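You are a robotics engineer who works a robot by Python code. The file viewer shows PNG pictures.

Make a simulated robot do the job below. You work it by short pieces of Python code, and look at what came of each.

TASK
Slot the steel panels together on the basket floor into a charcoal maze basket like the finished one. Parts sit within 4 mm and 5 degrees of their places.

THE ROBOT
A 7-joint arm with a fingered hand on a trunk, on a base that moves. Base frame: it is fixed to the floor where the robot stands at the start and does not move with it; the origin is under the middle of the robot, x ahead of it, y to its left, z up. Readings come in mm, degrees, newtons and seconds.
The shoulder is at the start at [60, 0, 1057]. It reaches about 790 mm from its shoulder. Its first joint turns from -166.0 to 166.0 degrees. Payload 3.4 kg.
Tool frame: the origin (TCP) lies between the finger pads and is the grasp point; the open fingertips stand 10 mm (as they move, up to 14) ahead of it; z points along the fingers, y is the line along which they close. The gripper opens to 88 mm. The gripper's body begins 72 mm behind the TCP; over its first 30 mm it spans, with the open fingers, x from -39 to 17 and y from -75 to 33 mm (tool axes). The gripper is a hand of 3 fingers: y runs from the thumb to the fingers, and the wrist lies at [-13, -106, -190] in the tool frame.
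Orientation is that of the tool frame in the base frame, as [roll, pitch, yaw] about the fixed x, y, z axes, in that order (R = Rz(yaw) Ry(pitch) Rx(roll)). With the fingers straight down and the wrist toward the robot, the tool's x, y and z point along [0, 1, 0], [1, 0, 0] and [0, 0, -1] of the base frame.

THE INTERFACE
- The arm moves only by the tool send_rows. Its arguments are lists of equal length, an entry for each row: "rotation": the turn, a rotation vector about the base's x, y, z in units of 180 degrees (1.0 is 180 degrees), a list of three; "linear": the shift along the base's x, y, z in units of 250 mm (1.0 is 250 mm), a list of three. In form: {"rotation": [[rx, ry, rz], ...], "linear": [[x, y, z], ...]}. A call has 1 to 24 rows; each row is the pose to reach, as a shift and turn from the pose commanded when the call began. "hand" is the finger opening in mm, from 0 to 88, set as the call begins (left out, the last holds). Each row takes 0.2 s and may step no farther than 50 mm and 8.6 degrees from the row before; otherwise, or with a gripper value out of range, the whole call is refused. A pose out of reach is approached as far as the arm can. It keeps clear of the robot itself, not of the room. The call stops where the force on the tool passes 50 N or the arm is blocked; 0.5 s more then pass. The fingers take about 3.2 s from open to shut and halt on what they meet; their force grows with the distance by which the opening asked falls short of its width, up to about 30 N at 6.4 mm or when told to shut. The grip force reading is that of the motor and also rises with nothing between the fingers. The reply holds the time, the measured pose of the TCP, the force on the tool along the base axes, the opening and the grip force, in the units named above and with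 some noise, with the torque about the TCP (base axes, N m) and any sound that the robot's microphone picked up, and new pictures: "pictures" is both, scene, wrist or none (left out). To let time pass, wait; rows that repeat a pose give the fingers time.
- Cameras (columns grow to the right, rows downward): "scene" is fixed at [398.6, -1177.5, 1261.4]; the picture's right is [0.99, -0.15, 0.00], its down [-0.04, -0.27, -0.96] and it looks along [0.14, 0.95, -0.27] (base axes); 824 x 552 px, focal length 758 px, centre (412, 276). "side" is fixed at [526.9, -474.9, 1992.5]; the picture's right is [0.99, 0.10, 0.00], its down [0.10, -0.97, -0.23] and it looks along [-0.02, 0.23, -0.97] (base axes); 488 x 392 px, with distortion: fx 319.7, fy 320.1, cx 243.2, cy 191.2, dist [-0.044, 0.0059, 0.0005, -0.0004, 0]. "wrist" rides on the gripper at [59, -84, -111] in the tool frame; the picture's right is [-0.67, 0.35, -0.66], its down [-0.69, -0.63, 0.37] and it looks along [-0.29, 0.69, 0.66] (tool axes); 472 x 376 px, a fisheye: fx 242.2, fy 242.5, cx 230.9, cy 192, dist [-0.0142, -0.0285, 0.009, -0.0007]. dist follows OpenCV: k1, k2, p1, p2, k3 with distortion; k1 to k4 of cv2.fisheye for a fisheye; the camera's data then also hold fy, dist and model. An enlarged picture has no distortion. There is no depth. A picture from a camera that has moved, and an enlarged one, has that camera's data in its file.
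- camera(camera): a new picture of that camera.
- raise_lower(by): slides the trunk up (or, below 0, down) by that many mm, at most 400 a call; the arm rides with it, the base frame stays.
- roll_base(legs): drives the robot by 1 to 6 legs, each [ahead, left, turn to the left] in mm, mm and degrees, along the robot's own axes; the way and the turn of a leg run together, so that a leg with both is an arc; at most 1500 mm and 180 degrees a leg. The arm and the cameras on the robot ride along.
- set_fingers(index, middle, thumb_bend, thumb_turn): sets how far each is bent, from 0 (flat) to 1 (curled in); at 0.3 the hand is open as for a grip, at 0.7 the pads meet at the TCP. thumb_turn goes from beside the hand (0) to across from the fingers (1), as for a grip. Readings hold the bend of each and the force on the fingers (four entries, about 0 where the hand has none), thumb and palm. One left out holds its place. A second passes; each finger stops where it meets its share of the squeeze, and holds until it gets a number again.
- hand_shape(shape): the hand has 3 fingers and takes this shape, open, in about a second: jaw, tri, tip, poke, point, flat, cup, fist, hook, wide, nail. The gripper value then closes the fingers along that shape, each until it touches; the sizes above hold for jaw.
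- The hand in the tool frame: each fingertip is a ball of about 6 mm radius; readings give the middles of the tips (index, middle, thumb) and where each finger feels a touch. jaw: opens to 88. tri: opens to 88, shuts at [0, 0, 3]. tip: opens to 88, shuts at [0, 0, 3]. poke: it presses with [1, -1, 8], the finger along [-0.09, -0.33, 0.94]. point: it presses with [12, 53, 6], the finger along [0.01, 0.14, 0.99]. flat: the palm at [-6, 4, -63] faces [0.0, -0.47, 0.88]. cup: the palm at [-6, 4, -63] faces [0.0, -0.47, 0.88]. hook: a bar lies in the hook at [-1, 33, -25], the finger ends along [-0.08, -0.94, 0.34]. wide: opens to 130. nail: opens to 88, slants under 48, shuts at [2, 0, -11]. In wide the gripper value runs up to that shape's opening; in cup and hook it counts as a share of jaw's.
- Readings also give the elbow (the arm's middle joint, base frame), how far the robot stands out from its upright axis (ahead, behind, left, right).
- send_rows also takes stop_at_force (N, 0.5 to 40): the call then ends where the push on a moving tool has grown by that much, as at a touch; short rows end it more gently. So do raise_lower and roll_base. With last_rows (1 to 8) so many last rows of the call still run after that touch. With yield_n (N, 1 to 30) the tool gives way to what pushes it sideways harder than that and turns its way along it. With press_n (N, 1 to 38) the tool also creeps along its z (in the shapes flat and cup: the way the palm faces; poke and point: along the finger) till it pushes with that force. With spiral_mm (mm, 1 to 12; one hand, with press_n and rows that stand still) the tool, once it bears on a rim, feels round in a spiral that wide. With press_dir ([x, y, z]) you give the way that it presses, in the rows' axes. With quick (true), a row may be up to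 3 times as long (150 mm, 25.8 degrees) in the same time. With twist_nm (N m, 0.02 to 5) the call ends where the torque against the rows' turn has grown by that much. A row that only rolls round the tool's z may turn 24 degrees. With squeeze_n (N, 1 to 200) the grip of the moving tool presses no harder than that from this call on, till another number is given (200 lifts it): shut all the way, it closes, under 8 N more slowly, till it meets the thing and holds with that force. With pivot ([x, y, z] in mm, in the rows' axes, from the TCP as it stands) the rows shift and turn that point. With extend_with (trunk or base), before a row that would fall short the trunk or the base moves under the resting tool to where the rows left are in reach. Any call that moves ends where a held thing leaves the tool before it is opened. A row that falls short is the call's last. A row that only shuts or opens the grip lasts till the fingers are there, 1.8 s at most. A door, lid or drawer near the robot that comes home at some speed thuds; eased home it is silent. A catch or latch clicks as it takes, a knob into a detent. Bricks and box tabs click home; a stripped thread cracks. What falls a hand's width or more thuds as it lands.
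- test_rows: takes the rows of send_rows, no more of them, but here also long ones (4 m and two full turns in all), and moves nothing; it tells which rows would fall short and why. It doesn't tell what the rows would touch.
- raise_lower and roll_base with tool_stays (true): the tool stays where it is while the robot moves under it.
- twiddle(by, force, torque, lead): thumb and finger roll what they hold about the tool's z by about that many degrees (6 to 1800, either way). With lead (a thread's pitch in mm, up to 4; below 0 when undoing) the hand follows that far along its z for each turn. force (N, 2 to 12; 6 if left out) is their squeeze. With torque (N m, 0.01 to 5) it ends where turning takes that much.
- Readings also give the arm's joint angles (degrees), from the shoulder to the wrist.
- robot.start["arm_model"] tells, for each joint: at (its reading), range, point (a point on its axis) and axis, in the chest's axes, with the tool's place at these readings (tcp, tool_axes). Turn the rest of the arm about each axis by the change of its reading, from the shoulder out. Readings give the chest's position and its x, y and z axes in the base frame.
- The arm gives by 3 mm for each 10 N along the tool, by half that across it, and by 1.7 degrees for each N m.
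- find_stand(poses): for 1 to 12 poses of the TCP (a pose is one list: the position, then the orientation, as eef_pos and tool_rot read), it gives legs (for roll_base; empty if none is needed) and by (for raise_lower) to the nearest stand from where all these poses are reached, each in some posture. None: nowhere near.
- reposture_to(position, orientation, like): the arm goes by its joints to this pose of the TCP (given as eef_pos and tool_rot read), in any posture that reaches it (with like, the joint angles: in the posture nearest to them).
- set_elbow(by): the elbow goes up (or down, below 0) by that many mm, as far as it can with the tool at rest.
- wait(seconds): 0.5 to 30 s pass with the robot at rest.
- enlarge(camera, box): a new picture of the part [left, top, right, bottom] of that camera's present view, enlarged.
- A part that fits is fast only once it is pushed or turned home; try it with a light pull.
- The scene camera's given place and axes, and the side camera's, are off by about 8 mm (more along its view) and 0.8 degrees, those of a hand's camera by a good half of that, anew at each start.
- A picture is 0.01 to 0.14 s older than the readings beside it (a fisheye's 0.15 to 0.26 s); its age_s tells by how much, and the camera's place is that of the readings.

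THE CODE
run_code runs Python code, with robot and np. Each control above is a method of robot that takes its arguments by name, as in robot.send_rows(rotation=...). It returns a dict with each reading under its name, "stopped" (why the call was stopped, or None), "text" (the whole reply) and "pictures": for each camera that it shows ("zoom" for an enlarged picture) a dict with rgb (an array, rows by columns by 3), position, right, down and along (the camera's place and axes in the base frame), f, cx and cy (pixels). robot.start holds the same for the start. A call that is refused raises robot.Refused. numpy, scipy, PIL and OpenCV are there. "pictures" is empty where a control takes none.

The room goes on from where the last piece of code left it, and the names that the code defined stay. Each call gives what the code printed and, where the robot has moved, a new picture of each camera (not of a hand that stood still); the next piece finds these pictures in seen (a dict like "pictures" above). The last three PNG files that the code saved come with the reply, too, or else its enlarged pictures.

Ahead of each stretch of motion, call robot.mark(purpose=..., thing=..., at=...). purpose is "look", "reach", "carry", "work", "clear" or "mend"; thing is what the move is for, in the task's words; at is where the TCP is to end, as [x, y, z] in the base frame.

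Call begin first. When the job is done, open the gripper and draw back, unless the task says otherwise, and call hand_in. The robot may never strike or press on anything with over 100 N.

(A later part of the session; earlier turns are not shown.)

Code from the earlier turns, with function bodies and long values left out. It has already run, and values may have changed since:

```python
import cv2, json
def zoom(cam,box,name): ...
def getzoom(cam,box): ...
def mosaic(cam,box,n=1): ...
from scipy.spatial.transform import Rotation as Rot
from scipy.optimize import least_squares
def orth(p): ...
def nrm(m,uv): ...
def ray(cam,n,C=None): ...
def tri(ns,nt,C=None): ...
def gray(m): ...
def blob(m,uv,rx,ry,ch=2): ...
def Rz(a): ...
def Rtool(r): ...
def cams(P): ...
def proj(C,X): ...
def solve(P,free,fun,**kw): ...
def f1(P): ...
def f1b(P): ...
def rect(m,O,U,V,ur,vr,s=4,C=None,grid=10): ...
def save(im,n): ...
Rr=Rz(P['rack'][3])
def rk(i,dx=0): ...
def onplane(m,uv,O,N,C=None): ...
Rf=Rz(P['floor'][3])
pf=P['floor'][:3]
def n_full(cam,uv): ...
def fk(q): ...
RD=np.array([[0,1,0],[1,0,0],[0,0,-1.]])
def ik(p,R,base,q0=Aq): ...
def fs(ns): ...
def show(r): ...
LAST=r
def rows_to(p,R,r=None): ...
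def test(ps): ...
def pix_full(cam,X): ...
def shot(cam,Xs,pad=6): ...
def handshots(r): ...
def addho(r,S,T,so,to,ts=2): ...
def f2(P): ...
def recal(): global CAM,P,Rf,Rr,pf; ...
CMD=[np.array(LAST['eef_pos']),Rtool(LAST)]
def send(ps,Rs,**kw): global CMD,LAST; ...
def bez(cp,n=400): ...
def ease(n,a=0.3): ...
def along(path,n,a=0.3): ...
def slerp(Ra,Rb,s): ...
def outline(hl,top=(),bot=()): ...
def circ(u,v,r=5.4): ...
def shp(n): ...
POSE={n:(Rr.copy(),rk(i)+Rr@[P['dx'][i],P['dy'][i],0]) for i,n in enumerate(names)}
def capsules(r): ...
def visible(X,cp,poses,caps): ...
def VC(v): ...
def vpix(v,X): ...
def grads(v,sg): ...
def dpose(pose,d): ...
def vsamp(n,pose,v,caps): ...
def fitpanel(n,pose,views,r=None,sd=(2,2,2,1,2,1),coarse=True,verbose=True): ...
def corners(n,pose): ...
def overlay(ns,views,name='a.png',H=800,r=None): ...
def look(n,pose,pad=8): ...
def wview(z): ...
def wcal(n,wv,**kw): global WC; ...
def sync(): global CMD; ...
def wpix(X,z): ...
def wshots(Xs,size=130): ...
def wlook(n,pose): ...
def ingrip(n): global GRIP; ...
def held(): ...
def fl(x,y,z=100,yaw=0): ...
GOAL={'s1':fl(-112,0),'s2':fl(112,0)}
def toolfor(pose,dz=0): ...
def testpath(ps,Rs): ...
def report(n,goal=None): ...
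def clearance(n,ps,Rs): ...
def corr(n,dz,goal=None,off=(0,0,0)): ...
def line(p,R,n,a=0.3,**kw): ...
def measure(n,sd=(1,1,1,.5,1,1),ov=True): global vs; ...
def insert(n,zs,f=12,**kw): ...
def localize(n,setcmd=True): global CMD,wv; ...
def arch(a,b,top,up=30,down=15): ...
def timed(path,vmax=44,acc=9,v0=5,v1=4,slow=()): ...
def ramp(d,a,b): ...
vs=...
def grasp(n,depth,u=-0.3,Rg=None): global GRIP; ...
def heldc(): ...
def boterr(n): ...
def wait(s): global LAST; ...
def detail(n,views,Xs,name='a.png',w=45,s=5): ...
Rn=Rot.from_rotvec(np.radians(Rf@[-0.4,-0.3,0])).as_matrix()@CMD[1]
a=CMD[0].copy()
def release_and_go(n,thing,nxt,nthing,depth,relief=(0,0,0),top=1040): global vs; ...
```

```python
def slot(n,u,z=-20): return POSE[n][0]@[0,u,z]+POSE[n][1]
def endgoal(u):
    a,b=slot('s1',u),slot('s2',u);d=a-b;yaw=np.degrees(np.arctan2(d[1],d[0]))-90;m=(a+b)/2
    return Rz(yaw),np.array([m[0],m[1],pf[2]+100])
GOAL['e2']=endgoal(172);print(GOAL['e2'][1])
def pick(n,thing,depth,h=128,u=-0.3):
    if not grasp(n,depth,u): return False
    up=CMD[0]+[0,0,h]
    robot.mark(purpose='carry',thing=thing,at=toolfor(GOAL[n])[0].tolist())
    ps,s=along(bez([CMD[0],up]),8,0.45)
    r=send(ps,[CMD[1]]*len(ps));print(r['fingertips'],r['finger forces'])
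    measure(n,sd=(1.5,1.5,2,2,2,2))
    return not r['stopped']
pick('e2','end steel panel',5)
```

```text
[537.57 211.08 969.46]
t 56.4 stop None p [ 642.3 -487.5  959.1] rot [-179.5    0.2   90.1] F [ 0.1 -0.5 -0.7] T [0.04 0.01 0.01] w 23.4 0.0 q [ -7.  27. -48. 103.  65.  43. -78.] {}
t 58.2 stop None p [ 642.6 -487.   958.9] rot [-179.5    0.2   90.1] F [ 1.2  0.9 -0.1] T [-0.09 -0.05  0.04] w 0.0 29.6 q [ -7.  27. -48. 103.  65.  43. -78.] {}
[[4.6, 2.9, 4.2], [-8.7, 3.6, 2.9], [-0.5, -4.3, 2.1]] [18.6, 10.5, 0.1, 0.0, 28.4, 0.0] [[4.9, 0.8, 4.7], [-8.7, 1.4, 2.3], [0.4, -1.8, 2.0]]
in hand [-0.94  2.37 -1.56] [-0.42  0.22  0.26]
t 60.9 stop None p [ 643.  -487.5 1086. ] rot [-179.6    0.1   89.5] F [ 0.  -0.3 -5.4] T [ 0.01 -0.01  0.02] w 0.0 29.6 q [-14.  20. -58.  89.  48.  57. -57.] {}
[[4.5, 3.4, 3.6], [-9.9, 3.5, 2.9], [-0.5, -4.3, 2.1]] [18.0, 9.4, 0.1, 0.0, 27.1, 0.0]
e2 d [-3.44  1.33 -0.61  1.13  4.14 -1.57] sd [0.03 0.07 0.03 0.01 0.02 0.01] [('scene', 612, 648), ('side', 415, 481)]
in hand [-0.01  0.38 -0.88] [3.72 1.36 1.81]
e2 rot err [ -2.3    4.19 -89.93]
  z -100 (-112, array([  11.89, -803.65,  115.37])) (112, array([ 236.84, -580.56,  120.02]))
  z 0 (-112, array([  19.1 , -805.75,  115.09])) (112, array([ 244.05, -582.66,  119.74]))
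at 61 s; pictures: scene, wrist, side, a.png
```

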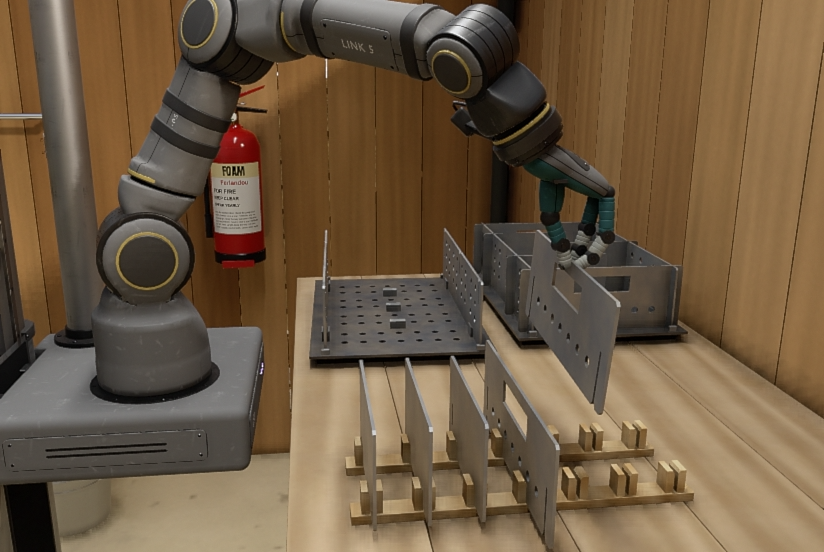

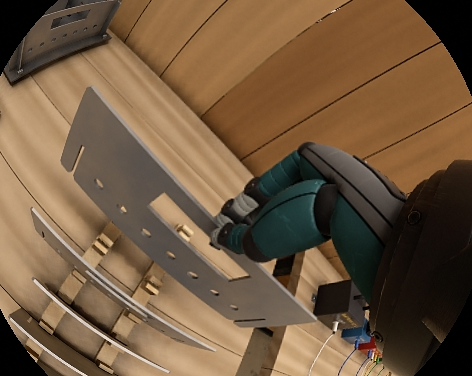

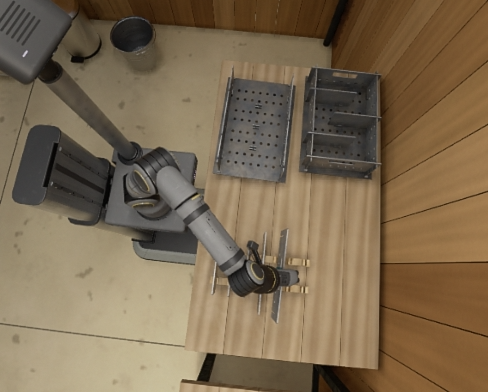

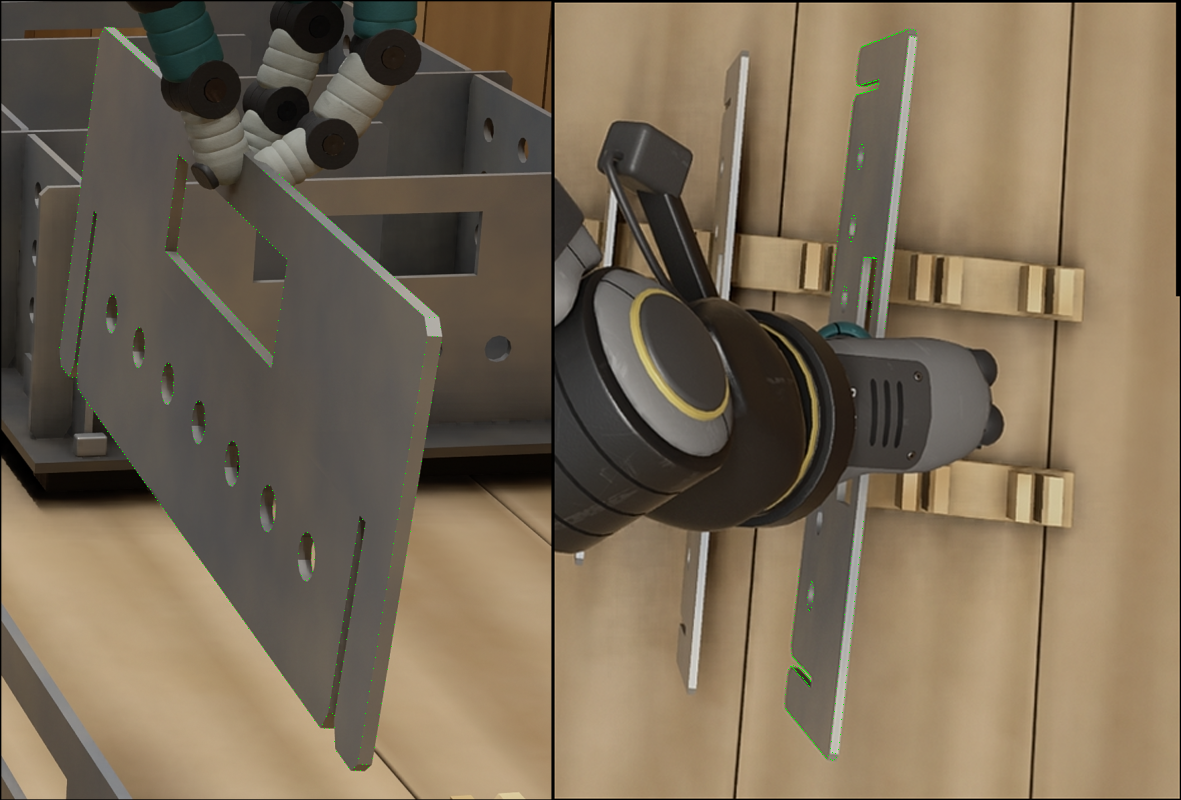

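```python
def carry(n,dz=110,extra=1.2,rise=22,via=None,vmax=42,acc=7):
    keep=POSE[n];POSE[n]=dpose(keep,np.array([0,0,0,0,extra,0.]));p,R=corr(n,dz);POSE[n]=keep
    a=CMD[0];m1=a+(p-a)*0.3+[0,0,rise] if via is None else np.array(via,float);m2=a+(p-a)*0.95+[0,0,rise]
    ps,d=timed(bez([a,m1,m2,p]),vmax=vmax,acc=acc,v0=4,v1=3)
    x=np.minimum(1,np.arange(1,len(ps)+1)/(len(ps)-1));Rs=slerp(CMD[1],R,x*x*(3-2*x));print(len(ps))
    if testpath(ps,Rs) and clearance(n,ps,Rs)>6:
        r=send(ps,Rs);print(r['fingertips'])
        measure(n,sd=(2,2,2,1,1.5,1.5))
carry('e2',vmax=43,acc=7.5)
```

```text
22
every row is in reach max step 41.6
clear [46. 46. 45. 41. 40. 40. 44. 53. 69. 52. 31. 25. 25. 24. 24. 22. 20. 18. 16. 13. 10.  7.]
t 66.5 stop None p [ 535.   209.8 1079.5] rot [175.1   1.3 179.3] F [-0.2  0.4 -4.8] T [0.01 0.03 0.01] w 0.0 30.1 q [-59.  39. -21.  55.  47.  61. -58.] {}
[[4.7, 3.5, 3.8], [-11.2, 4.1, 2.9], [-1.4, -5.4, 2.3]]
e2 d [-0.26 -1.66  1.3  -0.3   1.43  1.4 ] sd [0.1  0.03 0.04 0.02 0.12 0.06] [('scene', 611, 806), ('side', 224, 240)]
in hand [-1.6   0.65 -2.12] [5.14 1.13 0.39]
e2 rot err [-0.24 -0.15  1.3 ]
  z -100 (-112, array([ -0.73,   1.26, 112.54])) (112, array([ -0.69,  -3.83, 111.95]))
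  z 0 (-112, array([ -1.  ,   1.68, 112.54])) (112, array([ -0.96,  -3.41, 111.95]))
at 66 s; pictures: scene, wrist, side
```

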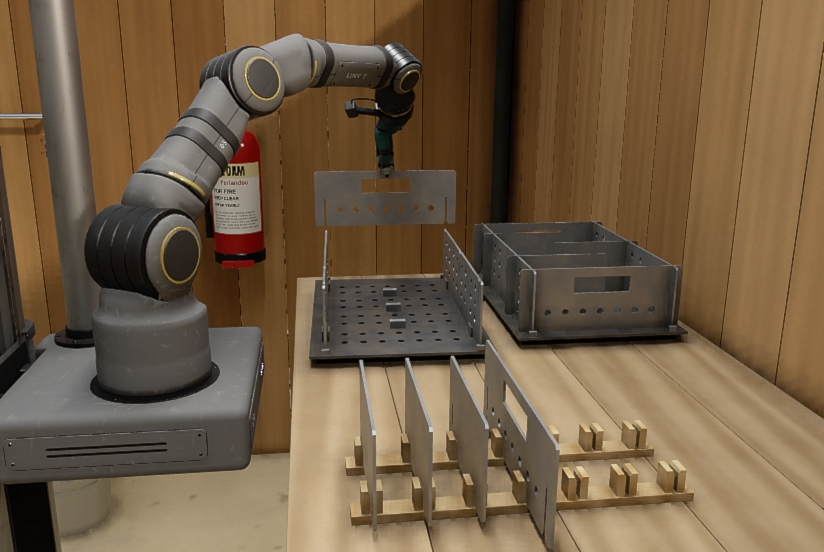

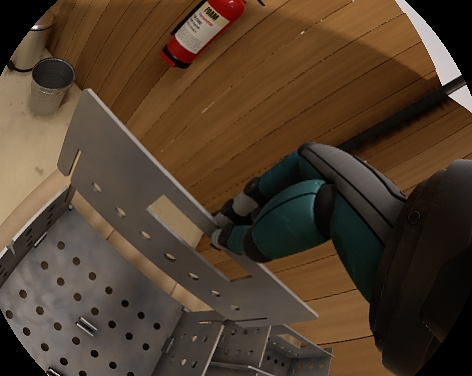

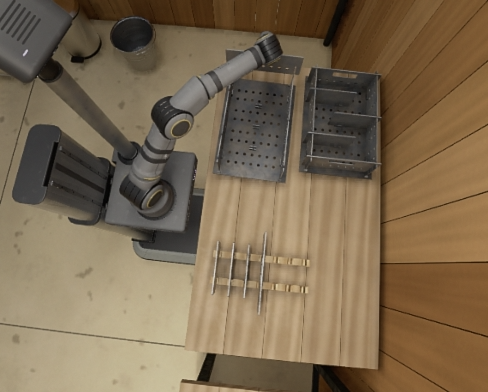

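```python
r=line(*corr('e2',104),5,a=0.5)
measure('e2',sd=(1,1,1,.5,1,1.5),ov=False)
wv=wshots([slot('s1',172,0),slot('s2',172,0)],size=80)
overlay(['e2'],vs,'b.png',H=500)
save(np.hstack([w['rgb'] for w in wv]),'a.png')
```

```text
t 67.8 stop None p [ 538.3  213.1 1070.5] rot [174.7   1.3 178.6] F [-0.3  0.2 -5.2] T [-0.02  0.   -0.01] w 0.0 29.7 q [-59.  39. -21.  57.  47.  59. -59.] {}
e2 d [-1.82  0.66 -0.65  0.18  0.31 -0.11] sd [0.09 0.03 0.03 0.02 0.09 0.05] [('scene', 597, 787), ('side', 231, 245)]
in hand [-0.98 -1.1  -1.64] [5.46 1.31 0.5 ]
e2 rot err [-0.15  0.03  0.5 ]
  z -100 (-112, array([  1.56,   1.52, 102.53])) (112, array([  1.57,  -0.44, 102.65]))
  z 0 (-112, array([  1.62,   1.79, 102.53])) (112, array([  1.62,  -0.17, 102.65]))
at 68 s; pictures: scene, wrist, side, b.png, a.png
```

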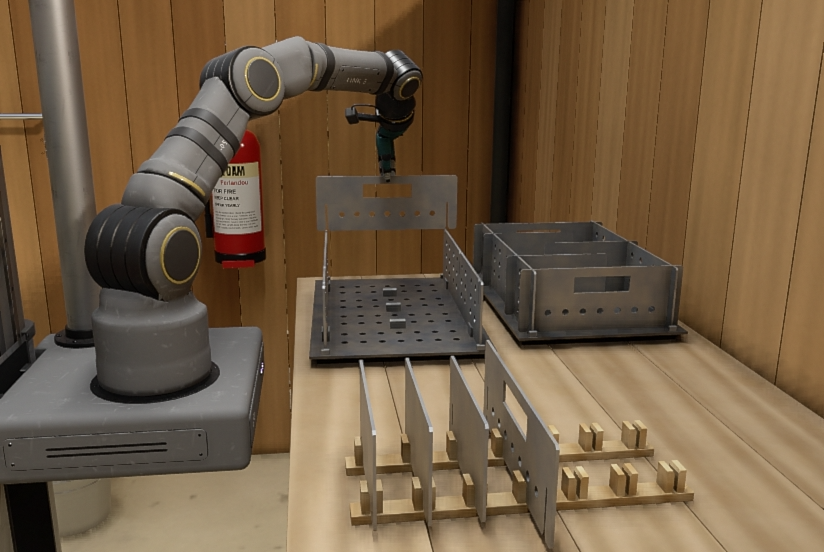

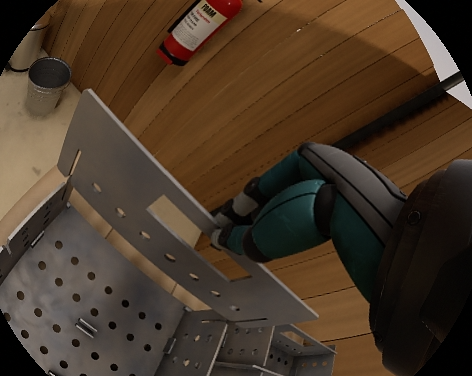

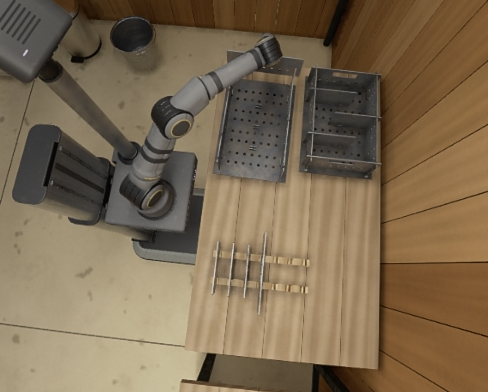

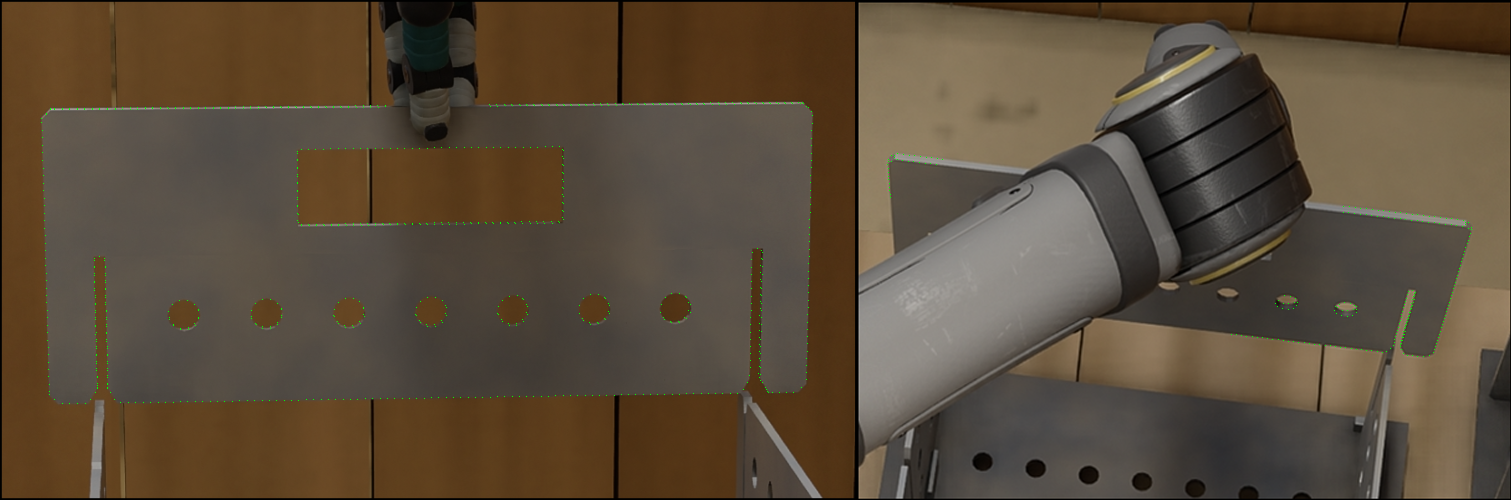

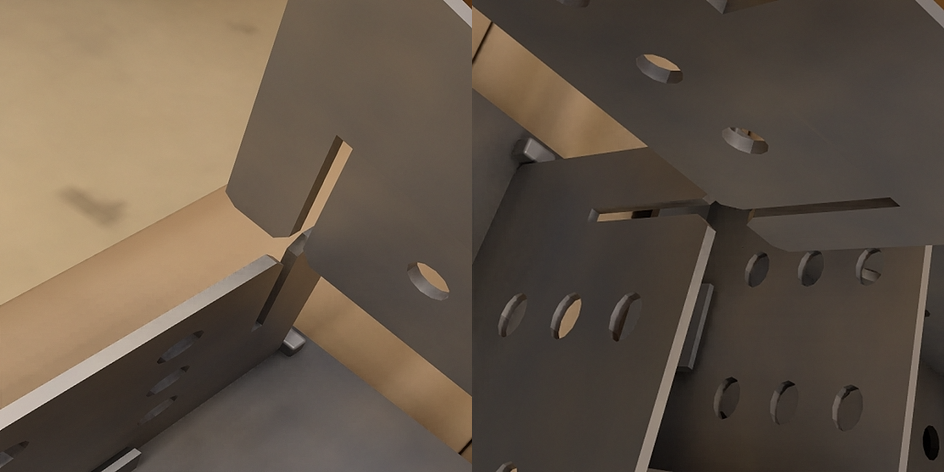

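```python
ZS=[101.5,99.5,96,92,87,82,77,72,67,62,57,52,47,42,37,32,27,22,17,12,7,3,0,-2]
r=insert('e2',ZS,f=11)
measure('e2',sd=(1,1,1.5,.5,1,1))
```

```text
time_s: 70.4
eef_pos: [537.7, 211.5, 1045.7]
tool_rot: [174.6, 1.3, 177.7]
force: [2.8, 1.1, -0.9]
wrist_torque: [0.03, 0.05, 0.07]
gripper_width: 0.0
grasp_force: 30.5
shape: jaw
bend: [0.71, 0.69, 0.71, 1.0]
finger forces: [17.1, 14.8, 0.0, 0.1, 31.4, 0.0]
fingertips: [[4.5, 1.7, 3.3], [-11.9, 6.1, 4.6], [-3.2, -4.5, 1.3]]
touch: [[4.5, -1.0, 2.4], [-13.4, 2.4, 2.7], [-2.5, -1.5, 1.9]]
joint angles: [-60.6, 38.7, -22.0, 62.5, 50.1, 54.7, -62.3]
elbow: [311.1, -123.5, 1241.1]
joints allow a turn about the tool's z of: [100.0, -30.0]
trunk travel left (down, up): [-531.0, 59.0]
robot x, y, heading: [143.3, -276.1, -0.6]
stands out: [444.0, 270.0, 530.0, 273.0]
chest position: [143.7, -275.6, 1057.1]
chest axes: [[1.0, -0.0095, -0.0001], [0.0095, 1.0, -0.0014], [0.0001, 0.0014, 1.0]]
stopped in row 11: the force on the tool changed by as much as was asked; the commanded pose now lies on the row's line, as far along as the tool got
t 70.4 stop stopped in row 11: the force on the tool changed by as much as was asked; the commanded pose now lies on the row's line, as far along as the tool got p [ 537.7  211.5 1045.7] rot [174.6   1.3 177.7] F [ 2.8  1.1 -0.9] T [0.03 0.05 0.07] w 0.0 30.5 q [-61.  39. -22.  62.  50.  55. -62.] {}
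e2 d [-1.22 -7.3  -0.42  5.29 19.07 11.71] sd [0.46 0.17 0.09 0.03 0.24 0.29] [('scene', 228, 748), ('side', 44, 221)]
in hand [-9.4   4.08  0.66] [ 24.35   7.23 -11.21]
e2 rot err [-19.08   5.46  11.32]
  z -100 (-112, array([ 0.93, -9.01, 68.2 ])) (112, array([  6.07, -48.67,  96.  ]))
  z 0 (-112, array([ 6.96, 24.35, 62.28])) (112, array([ 12.1 , -15.31,  90.08]))
at 70 s; pictures: scene, wrist, side
```

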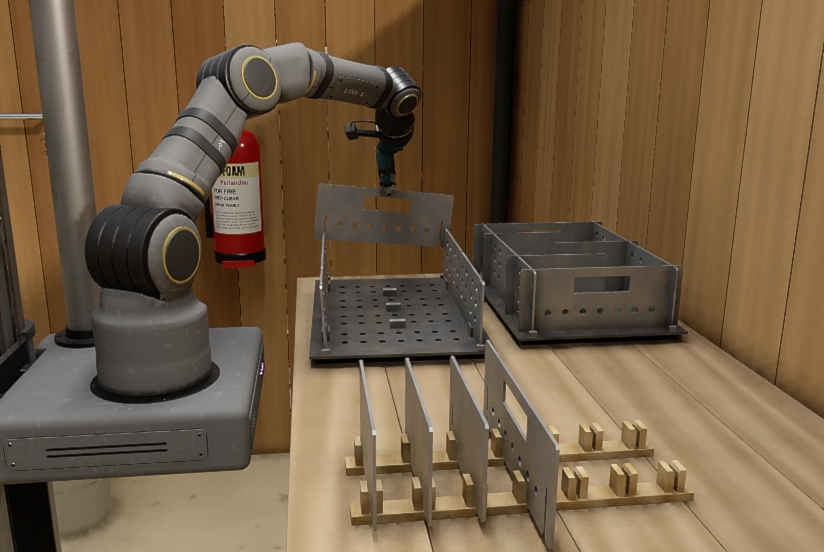

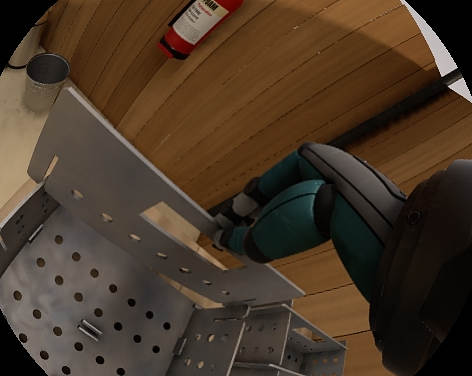

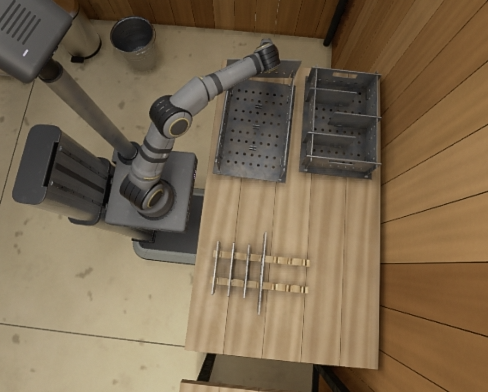

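```python
c=np.vstack([corners('e2',POSE['e2']),corners('e2',GOAL['e2'])])
vs=[shot('scene',c,10),shot('side',c,5)]
wv=wshots([slot('s1',172,0),slot('s2',172,0),np.array(LAST['eef_pos'])],size=100)
save(np.hstack([cv2.resize(v['rgb'],None,fx=700/v['rgb'].shape[0],fy=700/v['rgb'].shape[0],interpolation=cv2.INTER_CUBIC)[:700] for v in vs]),'m1.png')
save(np.clip(np.hstack([w['rgb'] for w in wv])*1.6,0,255).astype(np.uint8),'m2.png')
```

```text
at 70 s; pictures: m1.png, m2.png
```

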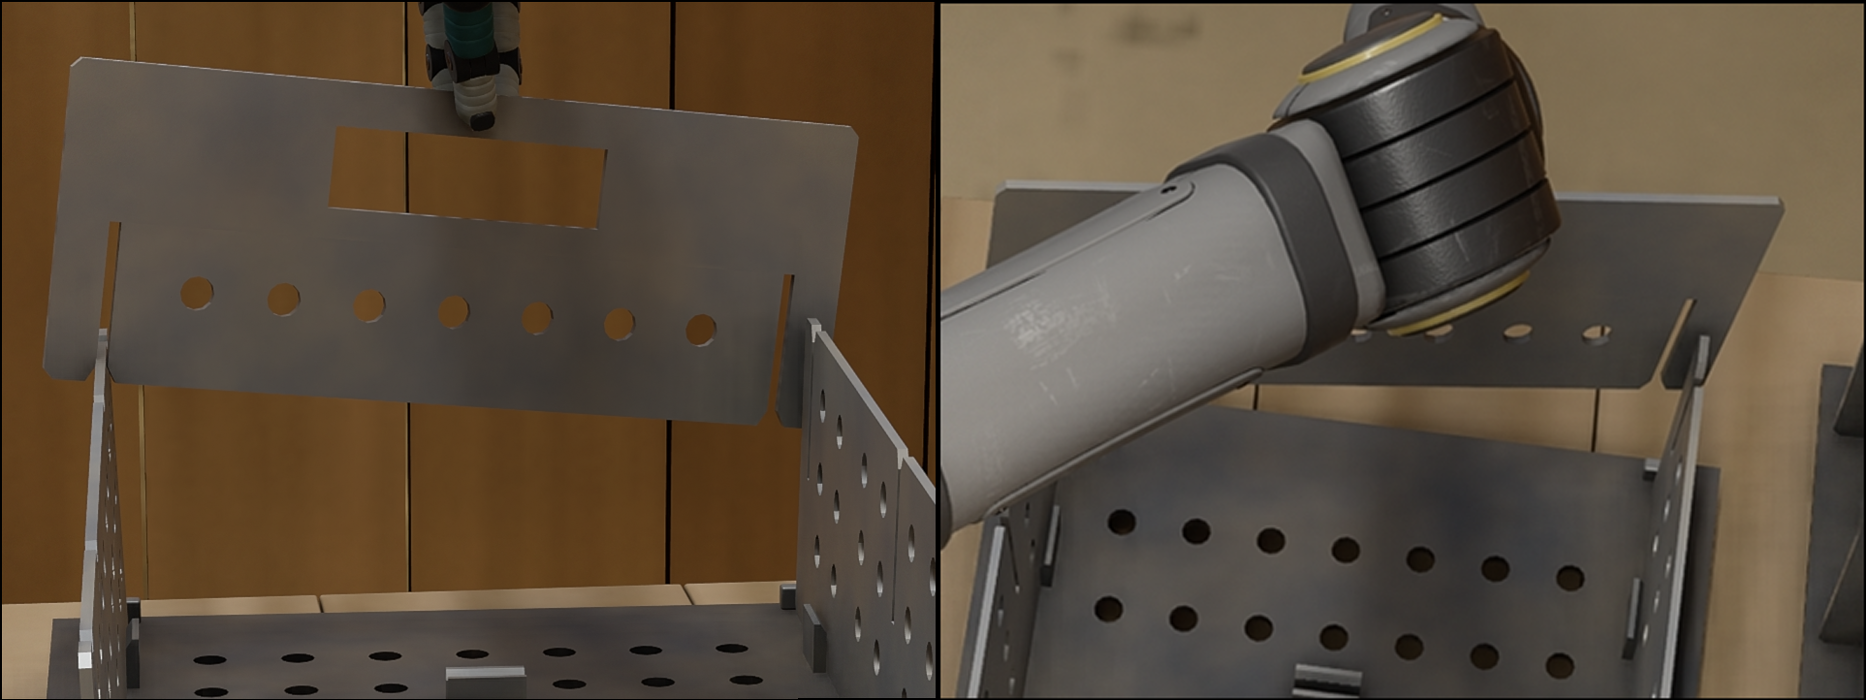

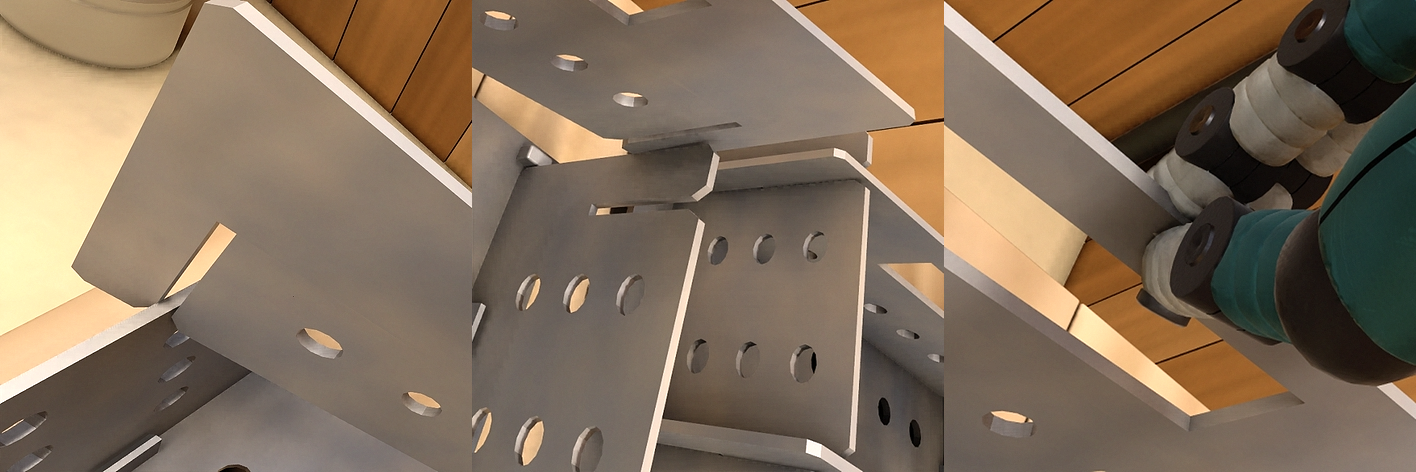

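```python
obsS=[((-1.5,127,0),(80,58)),((-1.5,-127,0),(851,127)),((-1.5,127,-100),(53,377)),((-1.5,112,-49.7),(115,222)),((-1.5,-112,-49.7),(788,274)),((-1.5,0,-70),(454,312))]
obsT=[((0,127,0),(1006-938,184)),((0,-127,0),(1778-938,201)),((-1.5,-107.2,-100),(1640-938,387))]
def f(d):
    R,p=dpose(POSE['e2'],d)
    return np.concatenate([(vpix(v,R@np.array(X)+p)+0.5)*700/v['rgb'].shape[0]-uv for v,o in zip(vs,(obsS,obsT)) for X,uv in o])
s=least_squares(f,np.zeros(6));print(s.x,s.fun)
POSE['e2']=fitpanel('e2',dpose(POSE['e2'],s.x),vs,sd=(.5,.5,.5,.3,.5,.5));ingrip('e2');report('e2')
for n in ('s1','s2'):
    v=look(n,POSE[n]);POSE[n]=fitpanel(n,POSE[n],v,sd=(2,.5,.3,.1,1.5,.2));report(n)
print('tips in panel',(np.array(LAST['fingertips'])-GRIP[1])@GRIP[0])
pt,Rt=localize('e2',setcmd=False)
print('tips in panel (hand cam)',(np.array(LAST['fingertips'])@Rt.T+pt-POSE['e2'][1])@POSE['e2'][0])
overlay(['e2'],vs,'m3.png',H=500)
```

```text
[  2.78   6.91   0.43  -0.12 -16.65   1.63] [ 1.94 -0.08 -0.02 -0.6  -1.19  1.28 -0.45 -0.01  0.69 -0.05 -0.79 -0.49  0.09 -0.21  0.29 -0.16 -0.61  0.25]
e2 d [-0.03 -0.22 -0.03  0.06  0.69  0.01] sd [0.17 0.05 0.04 0.02 0.1  0.06] [('scene', 529, 774), ('side', 171, 195)]
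in hand [-3.5   0.41 -1.16] [  8.35   8.94 -11.64]
e2 rot err [-3.09  7.1  12.04]
  z -100 (-112, array([-11.33,  17.01,  64.08])) (112, array([ -4.88, -28.84,  92.76]))
  z 0 (-112, array([ 0.36, 23.64, 63.17])) (112, array([  6.81, -22.21,  91.85]))
s1 d [-3.28  0.25 -1.02 -0.27 -2.57  0.12] sd [0.02 0.13 0.19 0.06 0.03 0.01] [('scene', 512, 1002), ('side', 480, 633)]
s1 rot err [-0.25 -2.51  0.02]
  z -100 (-130, array([ 0.26,  0.23, -0.25])) (130, array([ 0.2 ,  0.22, -1.38]))
  z 0 (-130, array([-4.13,  0.66, -0.35])) (130, array([-4.18,  0.66, -1.48]))
s2 d [ 1.68 -0.02  0.02 -0.    1.13 -0.03] sd [0.03 0.15 0.05 0.02 0.03 0.01] [('scene', 827, 972), ('side', 667, 1003)]
s2 rot err [ 0.01  1.2  -0.  ]
  z -100 (-130, array([-0.  , -0.56,  0.01])) (130, array([ 0.01, -0.56,  0.05]))
  z 0 (-130, array([ 2.09, -0.57, -0.01])) (130, array([ 2.09, -0.57,  0.03]))
tips in panel [[  3.51   6.74  -5.27]
 [  4.47 -10.17  -3.56]
 [ -4.38   0.8   -3.23]]
e2 d [-2.32  1.08  2.34  0.25  0.58  0.37] sd [0.04 0.03 0.05 0.02 0.03 0.02] [('wrist', 262, 302), ('wrist', 294, 340), ('wrist', 275, 285), ('wrist', 220, 255)]
true tool [ 538.14  214.02 1043.15] [174.08   1.57 177.32] minus cmd [ 0.44  2.52 -2.55] [ 0.51 -0.3  -0.36] minus reading [ 0.44  2.52 -2.55]
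tips in panel (hand cam) [[  6.07   5.53  -7.59]
 [  6.92 -11.38  -5.76]
 [ -1.87  -0.36  -5.58]]
at 70 s; pictures: m3.png
```

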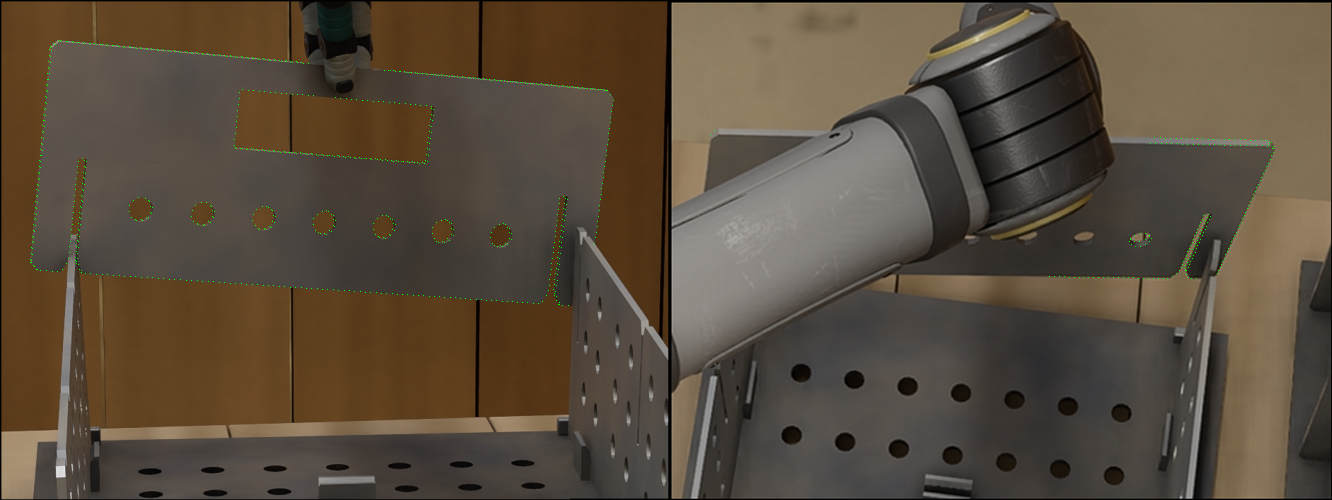

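```python
a=CMD[0].copy()
robot.mark(purpose='mend',thing='end steel panel',at=(a+[0,5,40]).tolist())
r=send([a+[0.5*s,2*s,16*s] for s in ease(5)],[CMD[1]]*5);print(r['fingertips'],r['finger forces'])
def measure2(n,sd=(2,2,2,2.5,2.5,4),name='m.png'):
    global vs
    vs=look(n,held(),12);POSE[n]=fitpanel(n,held(),vs,sd=sd);POSE[n]=fitpanel(n,POSE[n],vs,sd=(1,.5,.5,.3,1,1));ingrip(n);report(n);overlay([n],vs,name,H=500)
def sides():
    for n in ('s1','s2'):
        R,p=POSE[n];e=np.degrees(Rot.from_matrix(Rf.T@R).as_rotvec());Rn=Rf@Rot.from_rotvec(np.radians([0,e[1],0])).as_matrix()
        g=(Rn,GOAL[n][1]-[0,0,100]+Rn@[0,0,100])
        v=look(n,g);POSE[n]=fitpanel(n,g,v,sd=(2.5,.4,.05,.02,1.8,.1));report(n)
measure2('e2',name='m4.png')
```

```text
t 71.9 stop None p [ 536.5  212.9 1059.7] rot [174.7   1.4 177.8] F [ 0.4  0.6 -5.6] T [ 0.03 -0.01  0.06] w 0.0 29.7 q [-60.  39. -22.  60.  49.  57. -60.] {}
[[4.5, 1.7, 3.3], [-9.8, 4.3, 2.7], [-1.4, -7.0, 2.1]] [19.0, 11.4, 0.0, 0.0, 30.1, 0.1]
e2 d [ 0.38 -1.31 -0.38 -5.27 -2.68 -2.8 ] sd [0.18 0.05 0.04 0.02 0.08 0.08] [('scene', 533, 783), ('side', 175, 204)]
e2 d [ 0. -0. -0. -0.  0. -0.] sd [0.18 0.04 0.04 0.03 0.08 0.08] [('scene', 532, 783), ('side', 175, 204)]
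in hand [-3.   -0.26 -0.84] [ 5.35  3.76 -9.  ]
e2 rot err [-0.17  1.94  9.3 ]
  z -100 (-112, array([-2.96, 18.95, 87.38])) (112, array([ -0.03, -17.24,  94.98]))
  z 0 (-112, array([ 0.38, 19.53, 87.32])) (112, array([  3.31, -16.66,  94.92]))
at 72 s; pictures: scene, wrist, side, m4.png
```

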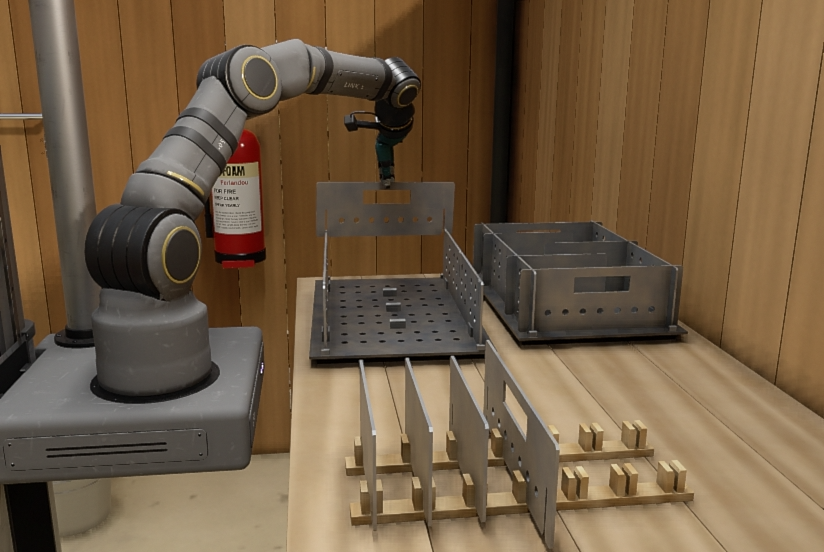

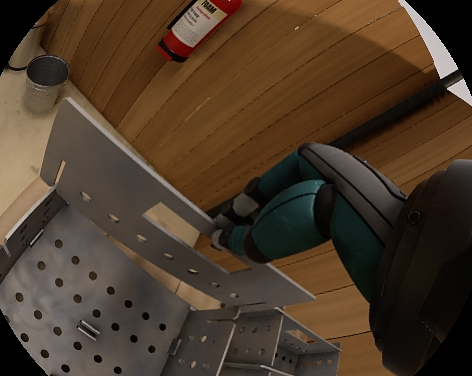

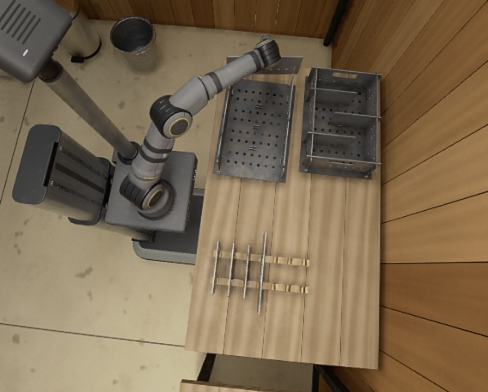

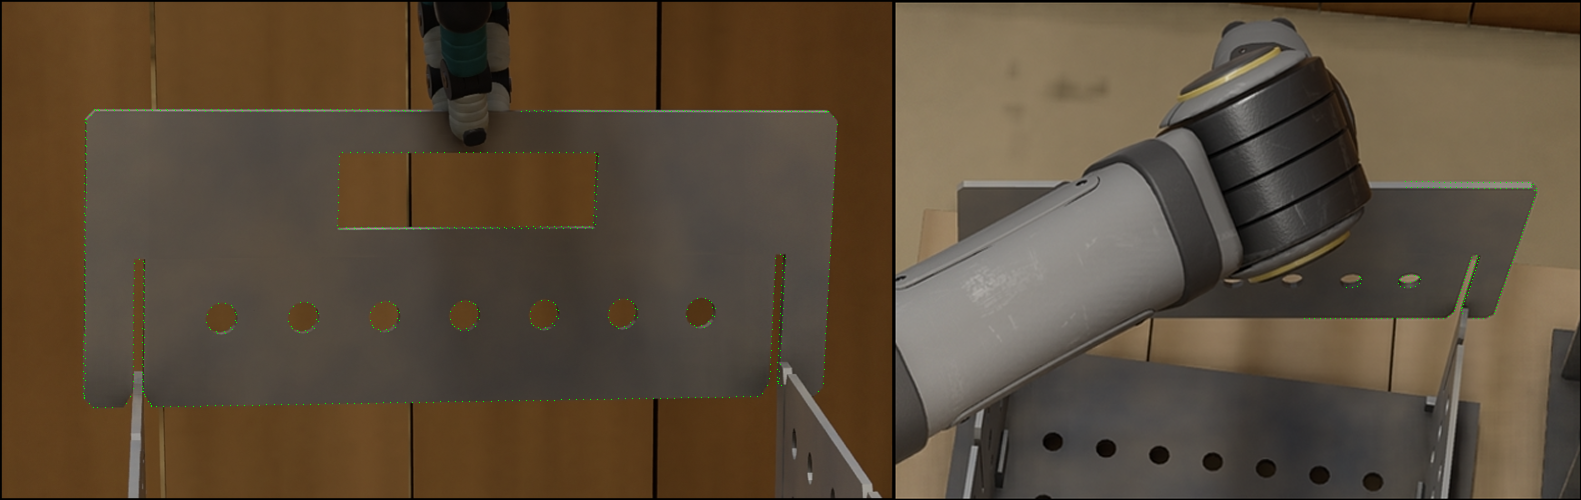

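```python
a=CMD[0].copy()
r=send([a+[0,2*s,19*s] for s in ease(6)],[CMD[1]]*6);print(r['fingertips'],r['finger forces'])
GRIP=(Rot.from_rotvec(np.radians([5.3,2.3,-3])).as_matrix()@RD.T,np.array([-2,0,-1.]))
measure2('e2',name='m5.png');sides()
```

```text
t 73.4 stop None p [ 535.6  214.  1078.1] rot [174.7   1.4 177.6] F [-0.7 -1.1 -5.5] T [ 0.04 -0.03 -0.03] w 0.0 30.0 q [-60.  39. -23.  56.  48.  59. -57.] {}
[[4.9, 3.1, 2.8], [-9.6, 3.4, 3.7], [0.9, -5.9, 2.8]] [19.9, 8.9, 0.0, 0.1, 28.8, 0.0]
e2 d [-0.28  0.64  0.35  0.59  0.23 -3.23] sd [0.09 0.03 0.03 0.02 0.09 0.06] [('scene', 569, 767), ('side', 218, 250)]
e2 d [-0.  0. -0.  0.  0. -0.] sd [0.09 0.03 0.03 0.02 0.09 0.06] [('scene', 570, 767), ('side', 218, 250)]
in hand [-1.59 -0.19 -1.39] [5.61 2.73 0.25]
e2 rot err [-0.3   1.34 -0.19]
  z -100 (-112, array([ -2.89,   1.62, 107.45])) (112, array([ -2.83,   2.37, 112.69]))
  z 0 (-112, array([ -0.55,   2.14, 107.42])) (112, array([ -0.48,   2.89, 112.66]))
s1 d [ 3.73  0.42  0.    0.01  2.57 -0.  ] sd [0.02 0.13 0.08 0.03 0.03 0.01] [('scene', 551, 1039), ('side', 478, 676)]
s1 rot err [ 0.01  0.05 -0.  ]
  z -100 (-130, array([0.14, 0.44, 0.06])) (130, array([0.15, 0.44, 0.11]))
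  z 0 (-130, array([0.23, 0.42, 0.06])) (130, array([0.24, 0.42, 0.11]))
s2 d [-1.56 -0.54 -0.02  0.02 -1.1   0.01] sd [0.03 0.17 0.05 0.02 0.03 0.01] [('scene', 824, 974), ('side', 606, 1004)]
s2 rot err [0.02 0.09 0.01]
  z -100 (-130, array([ 0.  , -0.52, -0.04])) (130, array([-0.05, -0.52,  0.03]))
  z 0 (-130, array([ 0.16, -0.54, -0.04])) (130, array([ 0.12, -0.54,  0.03]))
at 73 s; pictures: scene, wrist, side, m5.png
```

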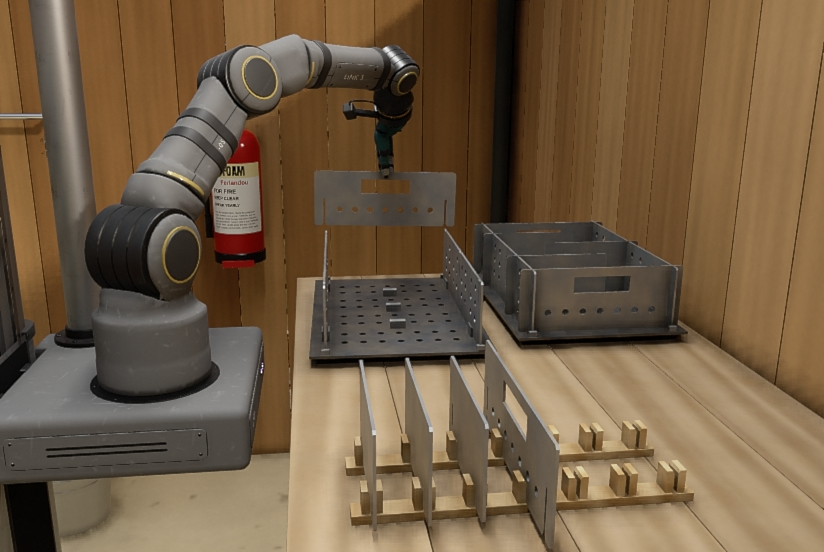

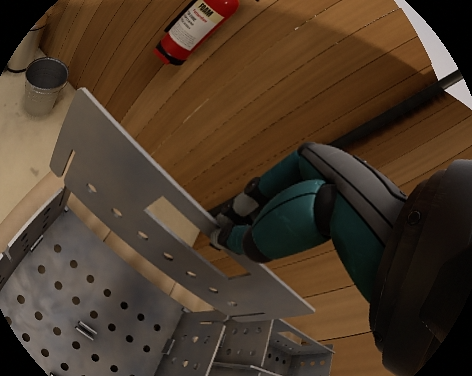

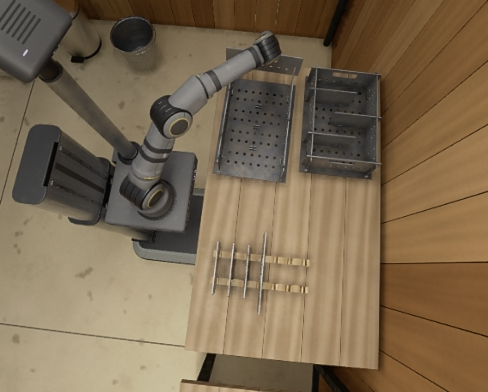

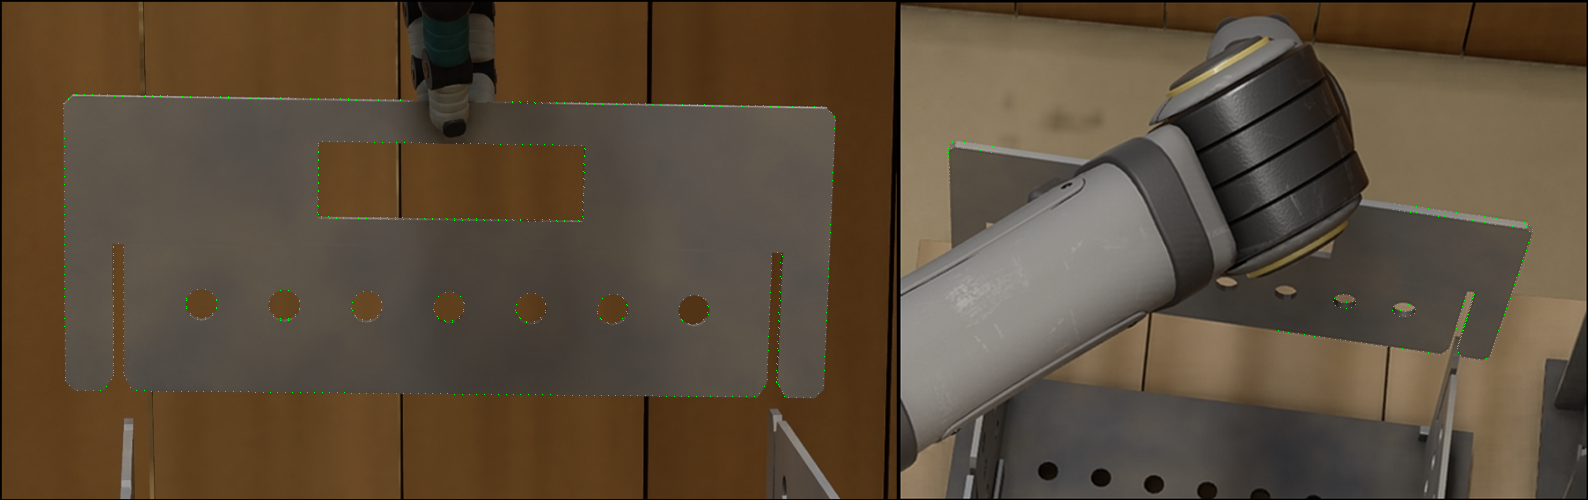

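```python
GOAL['e2']=endgoal(172)
robot.mark(purpose='carry',thing='end steel panel',at=toolfor(GOAL['e2'])[0].tolist())
r=line(*corr('e2',103,off=(-6,0.7,0)),5,a=0.5)
measure2('e2',sd=(1,1,1,.7,1,1.5),name='m6.png')
def wcheck(n,pairs,name='m7.png'):
    wv=wlook(n,POSE[n]);wz=wshots([slot(m,u,-12) for m,u in pairs],size=85)
    pw=fitpanel(n,POSE[n],wv+wz,sd=(2,2,2,.4,.4,.4));Q=POSE[n][0]@pw[0].T
    Rc,pc=wv[0]['C'];C=(Rc@Q.T,Q@(pc-pw[1])+POSE[n][1])
    for w in wz: w['C']=C
    for (m,u),w in zip(pairs,wz):
        q=fitpanel(m,POSE[m],[w],sd=(1,1,1,.01,.01,.01))
        print(m,'slot by hand cam minus fixed',Rf.T@(q[0]@[0,u,0]+q[1]-slot(m,u,0)))
    overlay([n]+[m for m,u in pairs],wz,name,H=600)
wcheck('e2',[('s1',172),('s2',172)])
```

```text
t 74.8 stop None p [ 532.2  213.8 1071.3] rot [174.4   2.4 177.8] F [-0.2  0.1 -5.2] T [-0.04 -0.01  0.01] w 0.0 30.1 q [-62.  37. -23.  60.  48.  56. -59.] {}
e2 d [ 0.38  1.32  0.15 -0.04 -0.05 -2.48] sd [0.1  0.03 0.03 0.02 0.11 0.06] [('scene', 565, 759), ('side', 240, 253)]
e2 d [ 0. -0.  0.  0. -0. -0.] sd [0.1  0.03 0.03 0.02 0.11 0.06] [('scene', 566, 759), ('side', 240, 253)]
in hand [-0.27  0.19 -1.57] [5.61 2.57 2.73]
e2 rot err [ 0.04  0.3  -2.44]
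  z -100 (-112, array([ -5.95,  -2.18, 102.84])) (112, array([ -5.7 ,   7.34, 104.01]))
  z 0 (-112, array([ -5.43,  -2.26, 102.83])) (112, array([ -5.18,   7.26, 104.01]))
e2 d [-1.6  -0.4   3.49  0.57 -0.16  0.02] sd [0.03 0.04 0.04 0.02 0.02 0.01] [('wrist', 273, 297), ('wrist', 317, 343), ('wrist', 278, 281), ('wrist', 258, 265), ('wrist', 115, 118), ('wrist', 137, 144)]
s1 d [ 0.11 -0.72 -0.36 -0.3  -0.49 -0.13] sd [0.23 0.29 0.72 0.17 0.06 0.06] [('wrist', 203, 214)]
s1 slot by hand cam minus fixed [ 0.34 -0.62 -1.26]
s2 d [ 0.53 -0.88  1.46 -0.36 -0.5  -0.01] sd [0.4  0.18 0.48 0.09 0.1  0.04] [('wrist', 193, 231)]
s2 slot by hand cam minus fixed [ 0.39 -0.75  0.37]
at 75 s; pictures: scene, wrist, side, m6.png, m7.png
```

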